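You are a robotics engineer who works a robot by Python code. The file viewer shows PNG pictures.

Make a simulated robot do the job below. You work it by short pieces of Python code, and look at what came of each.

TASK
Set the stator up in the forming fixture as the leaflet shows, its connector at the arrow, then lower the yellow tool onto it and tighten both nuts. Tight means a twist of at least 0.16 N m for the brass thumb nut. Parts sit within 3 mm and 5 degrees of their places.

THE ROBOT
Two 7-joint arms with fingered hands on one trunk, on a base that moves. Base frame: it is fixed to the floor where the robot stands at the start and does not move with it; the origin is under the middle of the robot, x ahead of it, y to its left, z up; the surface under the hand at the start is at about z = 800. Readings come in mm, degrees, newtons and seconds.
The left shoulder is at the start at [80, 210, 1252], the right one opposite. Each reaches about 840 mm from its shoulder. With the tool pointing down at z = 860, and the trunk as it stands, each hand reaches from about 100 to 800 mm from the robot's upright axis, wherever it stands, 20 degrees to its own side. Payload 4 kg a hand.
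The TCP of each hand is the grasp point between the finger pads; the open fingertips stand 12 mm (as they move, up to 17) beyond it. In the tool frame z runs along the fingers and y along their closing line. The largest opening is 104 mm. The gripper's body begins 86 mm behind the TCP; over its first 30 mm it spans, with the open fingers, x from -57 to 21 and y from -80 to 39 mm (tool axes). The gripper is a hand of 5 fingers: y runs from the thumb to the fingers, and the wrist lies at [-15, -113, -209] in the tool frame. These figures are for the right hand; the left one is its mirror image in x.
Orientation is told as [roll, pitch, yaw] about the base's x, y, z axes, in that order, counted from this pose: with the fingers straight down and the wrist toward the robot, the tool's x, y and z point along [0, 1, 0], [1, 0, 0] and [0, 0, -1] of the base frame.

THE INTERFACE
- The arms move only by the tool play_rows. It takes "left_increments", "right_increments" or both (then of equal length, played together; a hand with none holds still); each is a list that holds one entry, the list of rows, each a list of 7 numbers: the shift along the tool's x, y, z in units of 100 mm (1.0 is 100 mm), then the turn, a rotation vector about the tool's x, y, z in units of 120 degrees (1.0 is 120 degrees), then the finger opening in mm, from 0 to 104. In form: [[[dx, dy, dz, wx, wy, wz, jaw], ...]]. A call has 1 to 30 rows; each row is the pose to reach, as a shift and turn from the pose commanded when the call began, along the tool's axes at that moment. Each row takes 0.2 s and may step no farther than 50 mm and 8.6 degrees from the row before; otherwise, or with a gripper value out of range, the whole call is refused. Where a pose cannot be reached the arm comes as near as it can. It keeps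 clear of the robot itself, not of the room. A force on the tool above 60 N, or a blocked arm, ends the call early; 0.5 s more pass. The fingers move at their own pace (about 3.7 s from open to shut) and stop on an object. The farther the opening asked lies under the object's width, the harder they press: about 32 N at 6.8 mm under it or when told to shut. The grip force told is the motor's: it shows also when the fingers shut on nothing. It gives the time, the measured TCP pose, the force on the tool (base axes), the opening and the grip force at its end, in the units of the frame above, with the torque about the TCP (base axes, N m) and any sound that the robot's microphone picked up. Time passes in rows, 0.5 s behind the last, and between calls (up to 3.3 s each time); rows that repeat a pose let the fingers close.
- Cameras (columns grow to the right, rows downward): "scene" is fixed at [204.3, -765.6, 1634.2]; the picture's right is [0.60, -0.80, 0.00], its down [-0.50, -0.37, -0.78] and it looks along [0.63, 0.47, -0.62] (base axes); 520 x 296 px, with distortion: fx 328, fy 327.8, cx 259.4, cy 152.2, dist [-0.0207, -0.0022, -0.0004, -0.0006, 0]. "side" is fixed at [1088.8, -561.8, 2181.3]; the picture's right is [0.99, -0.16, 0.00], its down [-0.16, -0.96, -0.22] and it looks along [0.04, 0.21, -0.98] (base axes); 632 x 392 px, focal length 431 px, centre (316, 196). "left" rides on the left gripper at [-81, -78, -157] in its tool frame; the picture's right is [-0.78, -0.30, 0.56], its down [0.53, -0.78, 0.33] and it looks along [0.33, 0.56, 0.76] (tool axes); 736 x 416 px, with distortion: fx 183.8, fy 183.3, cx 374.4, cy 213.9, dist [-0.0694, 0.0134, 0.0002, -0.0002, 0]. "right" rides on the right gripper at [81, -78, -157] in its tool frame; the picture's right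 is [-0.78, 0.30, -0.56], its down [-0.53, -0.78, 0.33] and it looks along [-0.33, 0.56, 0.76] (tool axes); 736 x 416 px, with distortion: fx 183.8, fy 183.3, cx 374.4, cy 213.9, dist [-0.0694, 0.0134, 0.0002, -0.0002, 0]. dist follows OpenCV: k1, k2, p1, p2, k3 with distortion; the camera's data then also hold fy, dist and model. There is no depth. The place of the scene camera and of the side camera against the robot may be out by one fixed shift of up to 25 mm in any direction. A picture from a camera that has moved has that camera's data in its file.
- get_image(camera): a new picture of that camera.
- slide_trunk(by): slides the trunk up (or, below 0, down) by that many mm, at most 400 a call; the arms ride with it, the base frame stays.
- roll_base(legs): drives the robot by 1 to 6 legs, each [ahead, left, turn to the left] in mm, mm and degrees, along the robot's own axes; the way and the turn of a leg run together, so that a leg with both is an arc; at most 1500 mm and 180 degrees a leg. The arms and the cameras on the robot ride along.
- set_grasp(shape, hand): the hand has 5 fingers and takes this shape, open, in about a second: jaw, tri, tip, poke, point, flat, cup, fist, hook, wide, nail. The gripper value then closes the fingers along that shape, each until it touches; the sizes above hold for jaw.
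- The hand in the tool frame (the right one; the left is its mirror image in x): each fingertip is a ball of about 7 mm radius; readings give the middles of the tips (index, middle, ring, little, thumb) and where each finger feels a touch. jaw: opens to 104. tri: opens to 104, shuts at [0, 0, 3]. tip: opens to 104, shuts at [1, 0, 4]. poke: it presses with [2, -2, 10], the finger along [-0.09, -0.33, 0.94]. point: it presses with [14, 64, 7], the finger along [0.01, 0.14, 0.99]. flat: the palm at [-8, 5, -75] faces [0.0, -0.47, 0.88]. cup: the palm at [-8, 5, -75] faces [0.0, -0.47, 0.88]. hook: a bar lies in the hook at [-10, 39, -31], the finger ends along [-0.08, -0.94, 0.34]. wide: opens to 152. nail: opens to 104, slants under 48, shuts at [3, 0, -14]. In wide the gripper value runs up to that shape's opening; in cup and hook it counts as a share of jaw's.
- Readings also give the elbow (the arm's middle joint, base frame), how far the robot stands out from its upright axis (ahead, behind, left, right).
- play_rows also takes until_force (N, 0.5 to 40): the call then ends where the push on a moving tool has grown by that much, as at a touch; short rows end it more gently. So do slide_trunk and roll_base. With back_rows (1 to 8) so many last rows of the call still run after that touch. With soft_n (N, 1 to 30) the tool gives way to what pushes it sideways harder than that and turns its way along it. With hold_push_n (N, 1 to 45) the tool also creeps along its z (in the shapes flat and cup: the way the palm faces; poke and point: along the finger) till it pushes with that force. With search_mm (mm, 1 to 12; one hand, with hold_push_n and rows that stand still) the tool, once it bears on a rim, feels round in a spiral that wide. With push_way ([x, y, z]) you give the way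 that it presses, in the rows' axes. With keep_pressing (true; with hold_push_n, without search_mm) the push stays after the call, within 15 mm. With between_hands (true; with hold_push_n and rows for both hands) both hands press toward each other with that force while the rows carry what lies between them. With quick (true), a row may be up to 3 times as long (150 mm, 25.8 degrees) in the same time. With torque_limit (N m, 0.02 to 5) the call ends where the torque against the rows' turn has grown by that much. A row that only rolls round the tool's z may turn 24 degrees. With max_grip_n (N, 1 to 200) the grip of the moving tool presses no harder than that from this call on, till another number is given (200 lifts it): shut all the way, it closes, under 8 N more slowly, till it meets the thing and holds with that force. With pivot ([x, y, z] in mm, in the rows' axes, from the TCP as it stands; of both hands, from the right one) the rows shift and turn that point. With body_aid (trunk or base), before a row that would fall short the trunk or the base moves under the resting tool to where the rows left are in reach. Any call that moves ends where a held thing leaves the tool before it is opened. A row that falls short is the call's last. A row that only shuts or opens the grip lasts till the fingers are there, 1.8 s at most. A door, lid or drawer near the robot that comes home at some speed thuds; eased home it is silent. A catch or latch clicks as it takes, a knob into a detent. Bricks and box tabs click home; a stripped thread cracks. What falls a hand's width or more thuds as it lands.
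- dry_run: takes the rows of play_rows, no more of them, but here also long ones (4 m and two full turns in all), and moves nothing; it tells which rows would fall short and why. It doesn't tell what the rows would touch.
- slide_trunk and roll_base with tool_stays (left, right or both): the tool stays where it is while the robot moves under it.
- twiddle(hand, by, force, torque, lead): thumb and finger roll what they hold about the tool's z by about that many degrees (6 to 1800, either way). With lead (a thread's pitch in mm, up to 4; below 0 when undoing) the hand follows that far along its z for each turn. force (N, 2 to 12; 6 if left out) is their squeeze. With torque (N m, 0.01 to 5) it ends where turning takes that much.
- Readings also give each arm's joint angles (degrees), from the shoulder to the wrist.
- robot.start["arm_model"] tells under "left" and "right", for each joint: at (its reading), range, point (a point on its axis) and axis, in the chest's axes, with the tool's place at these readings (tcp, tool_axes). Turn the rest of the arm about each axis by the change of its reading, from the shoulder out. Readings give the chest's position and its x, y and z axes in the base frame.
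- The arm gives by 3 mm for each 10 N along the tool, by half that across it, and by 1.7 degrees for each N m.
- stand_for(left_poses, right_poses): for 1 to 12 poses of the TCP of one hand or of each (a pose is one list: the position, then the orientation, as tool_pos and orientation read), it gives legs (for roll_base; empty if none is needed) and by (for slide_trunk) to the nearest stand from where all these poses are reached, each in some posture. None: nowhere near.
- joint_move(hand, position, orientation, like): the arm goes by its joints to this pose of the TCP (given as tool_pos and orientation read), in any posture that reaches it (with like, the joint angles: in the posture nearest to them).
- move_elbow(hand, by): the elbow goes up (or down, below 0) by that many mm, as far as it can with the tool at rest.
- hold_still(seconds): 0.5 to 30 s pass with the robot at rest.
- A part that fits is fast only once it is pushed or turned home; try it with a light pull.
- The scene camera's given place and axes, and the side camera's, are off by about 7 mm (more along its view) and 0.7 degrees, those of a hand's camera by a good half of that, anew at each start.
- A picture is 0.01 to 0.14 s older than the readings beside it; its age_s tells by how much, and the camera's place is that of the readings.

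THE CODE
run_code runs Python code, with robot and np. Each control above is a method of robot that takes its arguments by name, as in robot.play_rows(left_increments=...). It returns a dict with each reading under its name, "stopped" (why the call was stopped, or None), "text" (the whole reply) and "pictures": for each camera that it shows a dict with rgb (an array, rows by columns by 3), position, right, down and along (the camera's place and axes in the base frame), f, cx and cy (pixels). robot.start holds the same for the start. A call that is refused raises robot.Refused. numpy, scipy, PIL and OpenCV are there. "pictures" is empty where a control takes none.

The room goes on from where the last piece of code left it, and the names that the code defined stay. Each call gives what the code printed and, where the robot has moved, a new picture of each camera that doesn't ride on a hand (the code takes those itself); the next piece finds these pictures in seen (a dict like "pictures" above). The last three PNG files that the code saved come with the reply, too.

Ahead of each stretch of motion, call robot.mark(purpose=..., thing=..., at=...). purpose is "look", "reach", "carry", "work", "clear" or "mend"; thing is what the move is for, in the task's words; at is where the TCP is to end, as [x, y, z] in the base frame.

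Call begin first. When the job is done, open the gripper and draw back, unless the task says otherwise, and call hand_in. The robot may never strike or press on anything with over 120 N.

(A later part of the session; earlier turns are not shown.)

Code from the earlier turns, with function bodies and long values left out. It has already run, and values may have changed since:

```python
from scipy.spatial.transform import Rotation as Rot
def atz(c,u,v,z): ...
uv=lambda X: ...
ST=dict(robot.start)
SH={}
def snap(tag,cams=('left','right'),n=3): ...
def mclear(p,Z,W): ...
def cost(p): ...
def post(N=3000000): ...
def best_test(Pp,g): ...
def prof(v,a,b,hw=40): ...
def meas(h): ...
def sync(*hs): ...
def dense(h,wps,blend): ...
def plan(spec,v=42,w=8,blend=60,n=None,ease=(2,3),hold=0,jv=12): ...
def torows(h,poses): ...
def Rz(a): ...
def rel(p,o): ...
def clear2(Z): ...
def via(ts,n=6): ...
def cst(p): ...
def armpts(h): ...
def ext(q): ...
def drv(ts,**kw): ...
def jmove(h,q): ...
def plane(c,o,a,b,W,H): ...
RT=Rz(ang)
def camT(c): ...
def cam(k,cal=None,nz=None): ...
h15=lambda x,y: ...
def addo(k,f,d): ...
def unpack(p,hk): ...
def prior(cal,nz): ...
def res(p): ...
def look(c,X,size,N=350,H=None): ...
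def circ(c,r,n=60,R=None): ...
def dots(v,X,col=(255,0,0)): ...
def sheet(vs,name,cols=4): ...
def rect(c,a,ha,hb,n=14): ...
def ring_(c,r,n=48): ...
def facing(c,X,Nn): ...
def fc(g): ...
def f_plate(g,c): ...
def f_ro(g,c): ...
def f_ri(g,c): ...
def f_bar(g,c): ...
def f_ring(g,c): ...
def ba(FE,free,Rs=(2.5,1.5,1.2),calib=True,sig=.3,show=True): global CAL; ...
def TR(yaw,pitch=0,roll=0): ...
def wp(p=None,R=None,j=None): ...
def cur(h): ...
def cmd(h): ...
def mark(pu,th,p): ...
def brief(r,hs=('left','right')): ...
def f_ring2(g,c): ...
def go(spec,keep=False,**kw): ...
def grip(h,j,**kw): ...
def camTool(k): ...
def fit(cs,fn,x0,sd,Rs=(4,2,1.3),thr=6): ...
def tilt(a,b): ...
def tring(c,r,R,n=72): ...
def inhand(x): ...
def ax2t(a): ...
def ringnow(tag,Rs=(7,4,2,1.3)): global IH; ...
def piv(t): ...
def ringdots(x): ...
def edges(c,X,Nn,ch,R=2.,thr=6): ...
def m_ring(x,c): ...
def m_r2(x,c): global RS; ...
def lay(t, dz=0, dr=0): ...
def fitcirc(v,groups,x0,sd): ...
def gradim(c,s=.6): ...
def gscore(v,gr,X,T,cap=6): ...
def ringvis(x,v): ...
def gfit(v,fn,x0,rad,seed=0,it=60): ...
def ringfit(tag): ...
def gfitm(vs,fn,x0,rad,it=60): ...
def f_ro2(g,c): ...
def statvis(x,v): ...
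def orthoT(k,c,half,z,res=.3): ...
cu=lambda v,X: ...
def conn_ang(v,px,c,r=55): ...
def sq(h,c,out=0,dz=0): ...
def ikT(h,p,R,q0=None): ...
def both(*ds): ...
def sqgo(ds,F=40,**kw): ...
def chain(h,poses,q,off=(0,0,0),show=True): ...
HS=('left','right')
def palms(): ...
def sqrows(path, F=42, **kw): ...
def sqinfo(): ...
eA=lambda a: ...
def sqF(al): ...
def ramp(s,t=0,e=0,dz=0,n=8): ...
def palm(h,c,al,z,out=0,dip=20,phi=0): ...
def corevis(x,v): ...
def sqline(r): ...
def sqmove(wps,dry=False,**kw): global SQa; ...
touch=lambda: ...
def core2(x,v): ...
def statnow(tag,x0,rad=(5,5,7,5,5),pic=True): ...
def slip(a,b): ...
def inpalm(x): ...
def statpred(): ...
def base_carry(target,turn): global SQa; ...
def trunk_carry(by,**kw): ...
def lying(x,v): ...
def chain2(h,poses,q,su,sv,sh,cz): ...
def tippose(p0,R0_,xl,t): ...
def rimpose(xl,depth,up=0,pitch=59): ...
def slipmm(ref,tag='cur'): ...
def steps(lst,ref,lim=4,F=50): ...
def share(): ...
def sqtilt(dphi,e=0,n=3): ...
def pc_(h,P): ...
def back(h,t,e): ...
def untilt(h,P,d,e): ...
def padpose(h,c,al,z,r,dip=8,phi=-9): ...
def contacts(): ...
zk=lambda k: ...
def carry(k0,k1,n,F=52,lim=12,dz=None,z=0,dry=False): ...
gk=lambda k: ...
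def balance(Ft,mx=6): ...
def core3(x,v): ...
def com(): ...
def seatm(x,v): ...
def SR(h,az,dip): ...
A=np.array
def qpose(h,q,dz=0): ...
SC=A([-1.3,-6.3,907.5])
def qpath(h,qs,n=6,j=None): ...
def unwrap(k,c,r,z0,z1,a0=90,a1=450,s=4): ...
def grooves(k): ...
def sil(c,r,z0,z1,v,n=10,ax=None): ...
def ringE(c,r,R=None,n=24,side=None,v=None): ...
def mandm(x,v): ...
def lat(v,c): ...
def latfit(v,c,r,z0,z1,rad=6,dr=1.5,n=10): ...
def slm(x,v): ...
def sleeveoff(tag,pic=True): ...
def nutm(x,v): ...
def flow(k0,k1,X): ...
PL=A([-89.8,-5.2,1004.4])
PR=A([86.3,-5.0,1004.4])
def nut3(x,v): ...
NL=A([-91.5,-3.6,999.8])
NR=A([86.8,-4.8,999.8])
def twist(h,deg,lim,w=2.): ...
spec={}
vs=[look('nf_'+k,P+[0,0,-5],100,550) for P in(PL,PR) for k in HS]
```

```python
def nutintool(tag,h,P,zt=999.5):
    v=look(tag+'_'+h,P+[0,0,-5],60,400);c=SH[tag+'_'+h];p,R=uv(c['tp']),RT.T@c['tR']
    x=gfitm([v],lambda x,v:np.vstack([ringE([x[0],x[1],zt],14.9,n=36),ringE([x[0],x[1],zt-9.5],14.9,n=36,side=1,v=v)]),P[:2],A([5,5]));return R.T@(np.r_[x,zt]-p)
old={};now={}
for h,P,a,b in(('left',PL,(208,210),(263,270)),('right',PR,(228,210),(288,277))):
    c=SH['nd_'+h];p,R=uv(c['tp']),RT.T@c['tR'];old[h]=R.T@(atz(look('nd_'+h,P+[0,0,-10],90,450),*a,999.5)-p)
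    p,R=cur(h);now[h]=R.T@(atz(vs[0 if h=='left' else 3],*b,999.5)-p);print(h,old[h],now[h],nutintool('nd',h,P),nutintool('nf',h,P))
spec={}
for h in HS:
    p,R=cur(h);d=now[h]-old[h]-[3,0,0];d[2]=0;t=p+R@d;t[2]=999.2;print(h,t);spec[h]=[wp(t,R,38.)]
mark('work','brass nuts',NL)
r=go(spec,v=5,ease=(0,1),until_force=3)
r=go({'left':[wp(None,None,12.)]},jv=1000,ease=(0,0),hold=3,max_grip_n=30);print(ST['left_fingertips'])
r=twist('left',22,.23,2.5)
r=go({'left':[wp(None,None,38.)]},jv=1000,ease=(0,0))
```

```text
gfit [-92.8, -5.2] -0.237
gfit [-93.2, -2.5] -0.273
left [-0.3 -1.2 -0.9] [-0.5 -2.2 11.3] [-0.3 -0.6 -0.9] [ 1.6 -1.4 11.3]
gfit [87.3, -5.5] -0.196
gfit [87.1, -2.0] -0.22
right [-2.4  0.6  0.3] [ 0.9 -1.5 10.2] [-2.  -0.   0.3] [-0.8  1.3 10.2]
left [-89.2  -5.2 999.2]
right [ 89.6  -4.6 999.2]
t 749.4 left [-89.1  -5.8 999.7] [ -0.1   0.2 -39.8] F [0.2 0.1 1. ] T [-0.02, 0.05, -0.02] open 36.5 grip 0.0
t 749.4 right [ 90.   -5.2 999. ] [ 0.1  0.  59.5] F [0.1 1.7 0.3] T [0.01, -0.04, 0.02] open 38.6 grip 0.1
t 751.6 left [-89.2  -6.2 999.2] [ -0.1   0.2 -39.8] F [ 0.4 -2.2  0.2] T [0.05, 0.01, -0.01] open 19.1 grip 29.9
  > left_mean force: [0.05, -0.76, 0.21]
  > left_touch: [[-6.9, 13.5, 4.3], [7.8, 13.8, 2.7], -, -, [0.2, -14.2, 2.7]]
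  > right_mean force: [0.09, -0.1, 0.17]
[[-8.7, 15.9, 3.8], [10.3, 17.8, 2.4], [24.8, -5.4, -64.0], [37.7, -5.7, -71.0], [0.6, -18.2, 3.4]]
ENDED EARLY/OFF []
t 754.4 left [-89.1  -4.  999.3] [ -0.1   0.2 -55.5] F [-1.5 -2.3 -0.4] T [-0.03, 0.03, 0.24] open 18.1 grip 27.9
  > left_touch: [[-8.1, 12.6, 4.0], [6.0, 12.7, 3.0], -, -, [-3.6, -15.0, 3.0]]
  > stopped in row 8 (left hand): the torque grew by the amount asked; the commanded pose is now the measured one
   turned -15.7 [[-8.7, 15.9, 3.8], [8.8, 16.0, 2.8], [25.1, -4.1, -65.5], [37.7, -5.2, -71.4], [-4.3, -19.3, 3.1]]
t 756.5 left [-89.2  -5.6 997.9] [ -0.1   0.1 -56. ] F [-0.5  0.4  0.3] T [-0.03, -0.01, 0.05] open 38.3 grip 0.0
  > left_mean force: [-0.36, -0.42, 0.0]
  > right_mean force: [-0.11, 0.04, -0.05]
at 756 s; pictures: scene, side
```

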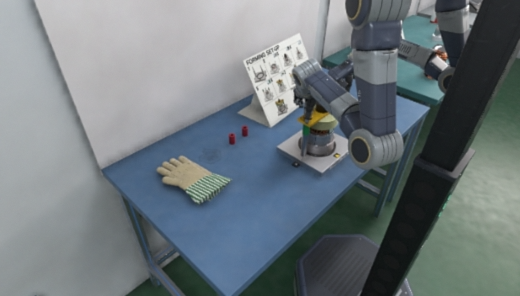

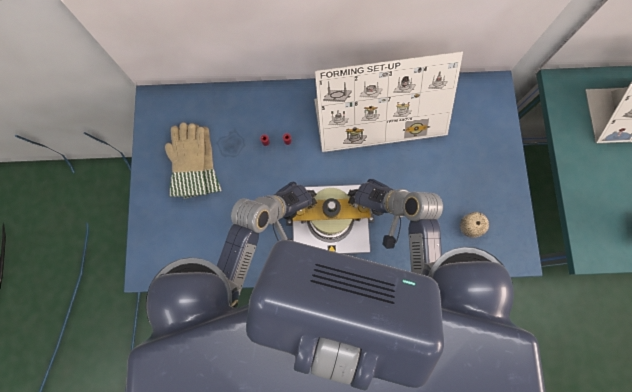

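```python
mark('work','brass nut',NR)
r=go({'right':[wp(None,None,12.)]},jv=1000,ease=(0,0),hold=3,max_grip_n=30);print(ST['right_fingertips'])
r=twist('right',22,.23,2.5)
r=go({'right':[wp(None,None,38.)]},jv=1000,ease=(0,0))
snap('ng',HS,5)
sheet([look('ng_'+k,P+[0,0,-15],110,500) for P in(PL,PR) for k in HS],'a.png',2)
```

```text
t 758.0 right [ 89.9  -3.1 999.5] [ 0.  -0.1 59.4] F [-1.2  2.6 -0.4] T [0.02, 0.04, 0.01] open 22.2 grip 29.5
  > left_mean force: [-0.18, 0.19, 0.21]
  > right_mean force: [-0.64, 1.71, 0.01]
  > right_touch: [[7.9, 17.3, 4.1], [-6.1, 14.7, 3.1], -, -, [0.7, -11.8, 1.3]]
[[9.3, 19.6, 3.3], [-9.0, 17.2, 3.0], [-25.9, -7.2, -63.5], [-36.0, -6.6, -68.9], [-1.2, -16.2, 1.5]]
ENDED EARLY/OFF []
t 760.7 right [ 90.3  -4.9 999. ] [ 0.  -0.2 45.7] F [0.8 1.6 0.4] T [0.01, 0.06, 0.25] open 20.5 grip 30.3
  > right_touch: [[9.5, 15.0, 2.4], [-7.1, 14.7, 3.1], -, -, [-1.9, -11.7, 0.6]]
  > stopped in row 8 (right hand): the torque grew by the amount asked; the commanded pose is now the measured one
   turned -13.7 [[11.6, 19.3, 4.2], [-9.0, 17.2, 3.0], [-25.4, -4.4, -65.1], [-37.5, -5.5, -71.6], [-3.7, -15.3, 1.1]]
t 762.2 right [ 90.4  -5.  999.4] [ 0.1 -0.2 45.3] F [ 0.3 -0.2 -1. ] T [-0.01, -0.01, -0.02] open 39.7 grip 0.0
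  > left_mean force: [-0.08, 0.09, 0.02]
  > right_mean force: [-0.01, 0.56, 0.29]
at 768 s; pictures: scene, side, a.png
```

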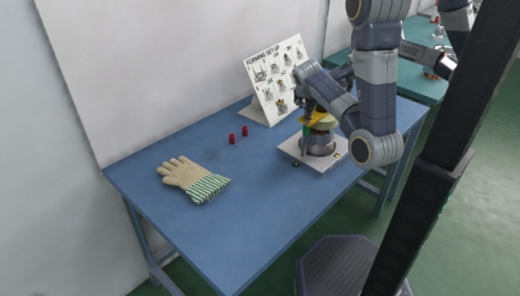

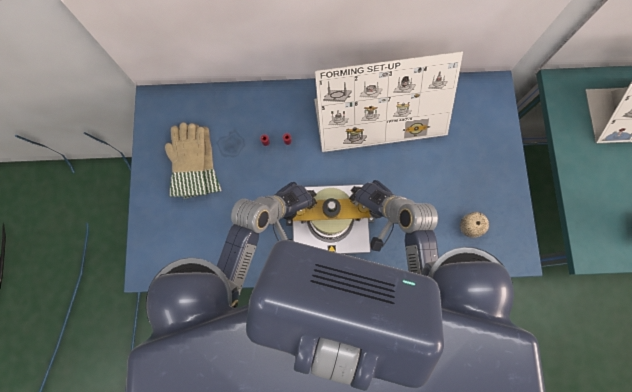

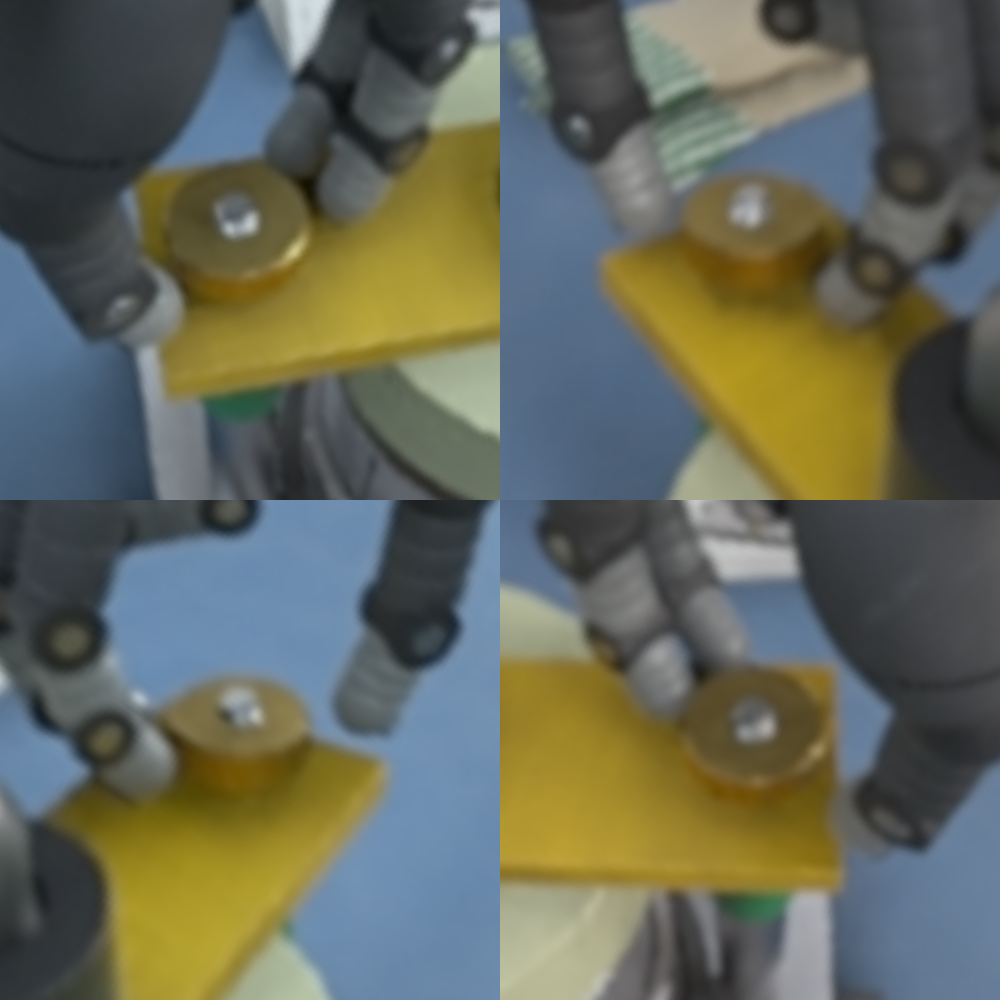

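```python
pl_,Rl=cur('left');pr_,Rr=cur('right')
spec={'left':[wp(pl_+[0,0,45],Rl,44.),wp([-170,-55,1040],TR(-42,-12),60.),wp([-225,-90,975],TR(-30,-25),70.)],'right':[wp(pr_+[0,0,45],Rr,44.),wp([175,20,1040],TR(52,-15),60.),wp([235,40,960],TR(60,-35),70.)]}
if go(spec,dry=True,blend=20)['text'].startswith('every'):
    mark('clear','brass nuts',[235,40,960])
    r=go(spec,blend=20,v=26,jv=5,max_grip_n=200)
snap('f0',('left','right','scene','side'),6)
sheet([look('f0_right',PR+[0,0,-18],70,500),look('f0_left',PL+[0,0,-18],70,500),look('f0_right',[0,-5,930],300,500),look('f0_left',[0,-5,930],300,500)],'a.png',2)
print(grooves('f0_left'),grooves('f0_right'))
```

```text
dry 9 every row is in reach
left fingertips at the last pose, as now bent (base frame): [[945.0, -391.0, 982.0], [931.0, -380.0, 982.0], [885.0, -415.0, 1023.0], [873.0, -410.0, 1028.0], [909.0, -425.0, 960.0]]
right fingertips at the last pose, as now bent (base frame): [[1371.0, -325.0, 971.0], [1382.0, -311.0, 972.0], [1440.0, -335.0, 1001.0], [1451.0, -328.0, 1006.0], [1411.0, -344.0, 942.0]]
t 771.5 left [-225.2  -89.3  976.7] [ -0.1 -25.1 -29.9] F [0.3 0.7 0. ] T [0.01, 0.01, -0.01] open 67.8 grip 0.0
t 771.5 right [235.5  41.2 961.3] [ -0.2 -35.1  60.1] F [-0.1 -0.7  0.2] T [0.02, -0.01, 0.03] open 67.7 grip 0.0
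[(np.float64(197.75), np.float64(8.5)), (np.float64(256.75), np.float64(10.7)), (np.float64(286.5), np.float64(3.2))] [(np.float64(327.0), np.float64(12.4)), (np.float64(364.0), np.float64(5.6)), (np.float64(384.5), np.float64(1.4))]
at 772 s; pictures: scene, side, a.png
```

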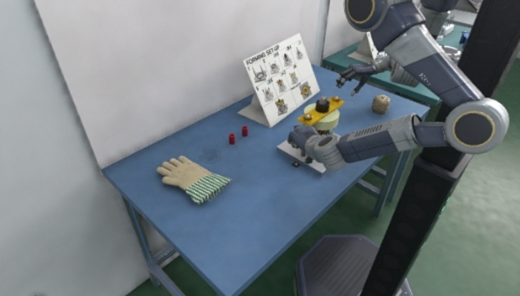

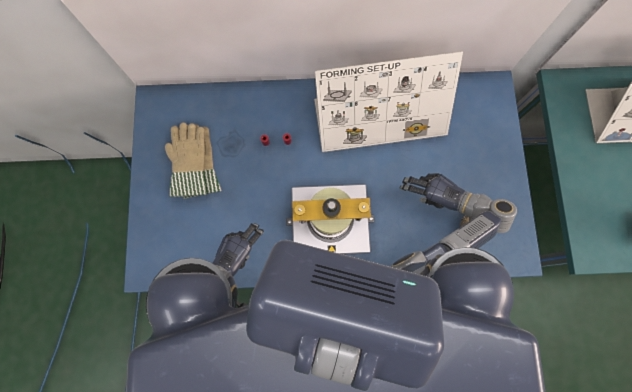

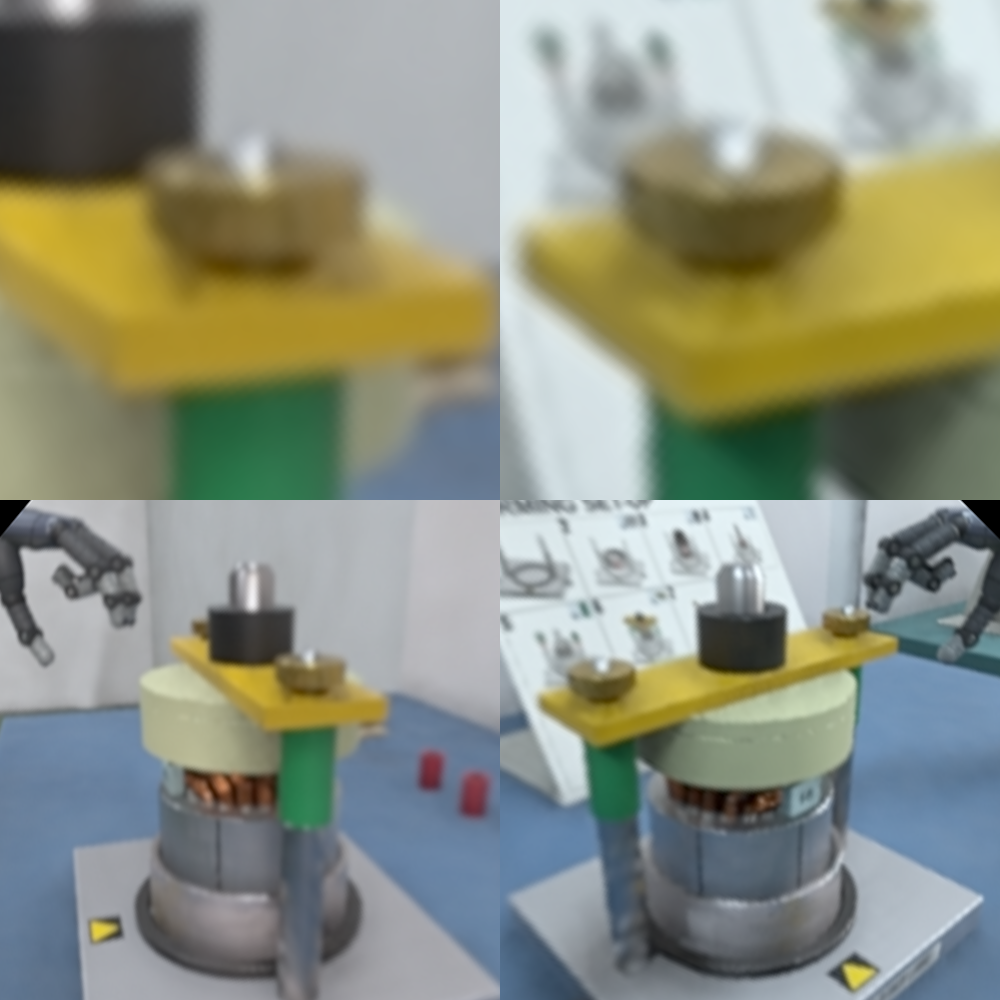

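```python
vs=[look('f0_'+k,[0,-15,880],240,700) for k in HS];Aq=[];bq=[]
for v in vs:
    s=latfit(v,SC,62.5,840,864,8);print(s);Aq.append(s[0][:2]);bq.append(s[1])
SC0=SC.copy();SC=SC0+np.r_[np.linalg.solve(Aq,bq),0];print(SC,grooves('f0_left'),grooves('f0_right'))
for v in vs:dots(v,A([SC+[0,-53,z] for z in range(2,22,4)]+[[SC[0],SC[1]-y,823] for y in range(76,112,4)]),(0,255,0))
sheet(vs,'a.png',2)
sheet([look(k,[0,150,800],1500,700,450) for k in('u0_side','f0_side')],'b.png',2)
```

```text
(array([ 0.7, -0.7,  0. ]), np.float64(-4.8), np.float64(63.25), np.float64(0.53))
(array([0.3, 1. , 0. ]), np.float64(0.8), np.float64(62.5), np.float64(0.42))
[ -5.8  -4.1 907.5] [(np.float64(203.75), np.float64(9.3)), (np.float64(262.75), np.float64(10.3))] [(np.float64(325.75), np.float64(12.6)), (np.float64(363.5), np.float64(5.4)), (np.float64(371.25), np.float64(1.2)), (np.float64(384.0), np.float64(1.5))]
at 772 s; pictures: a.png, b.png
```

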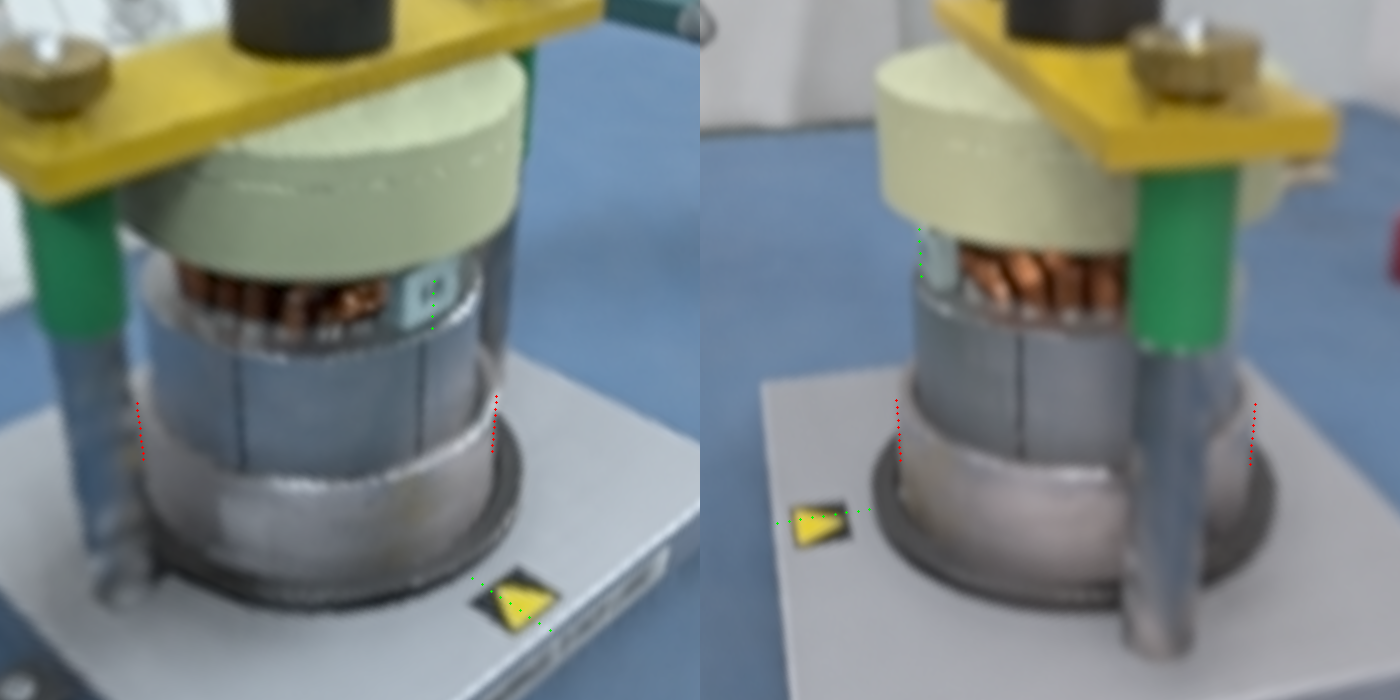

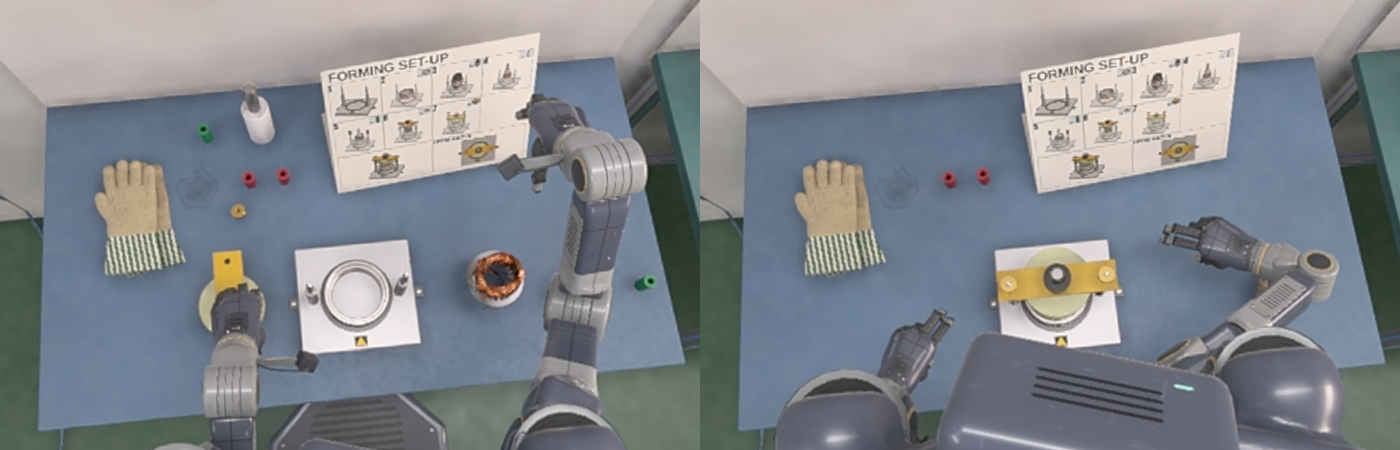

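Request:
hand_in()

```text
Handed in.
```

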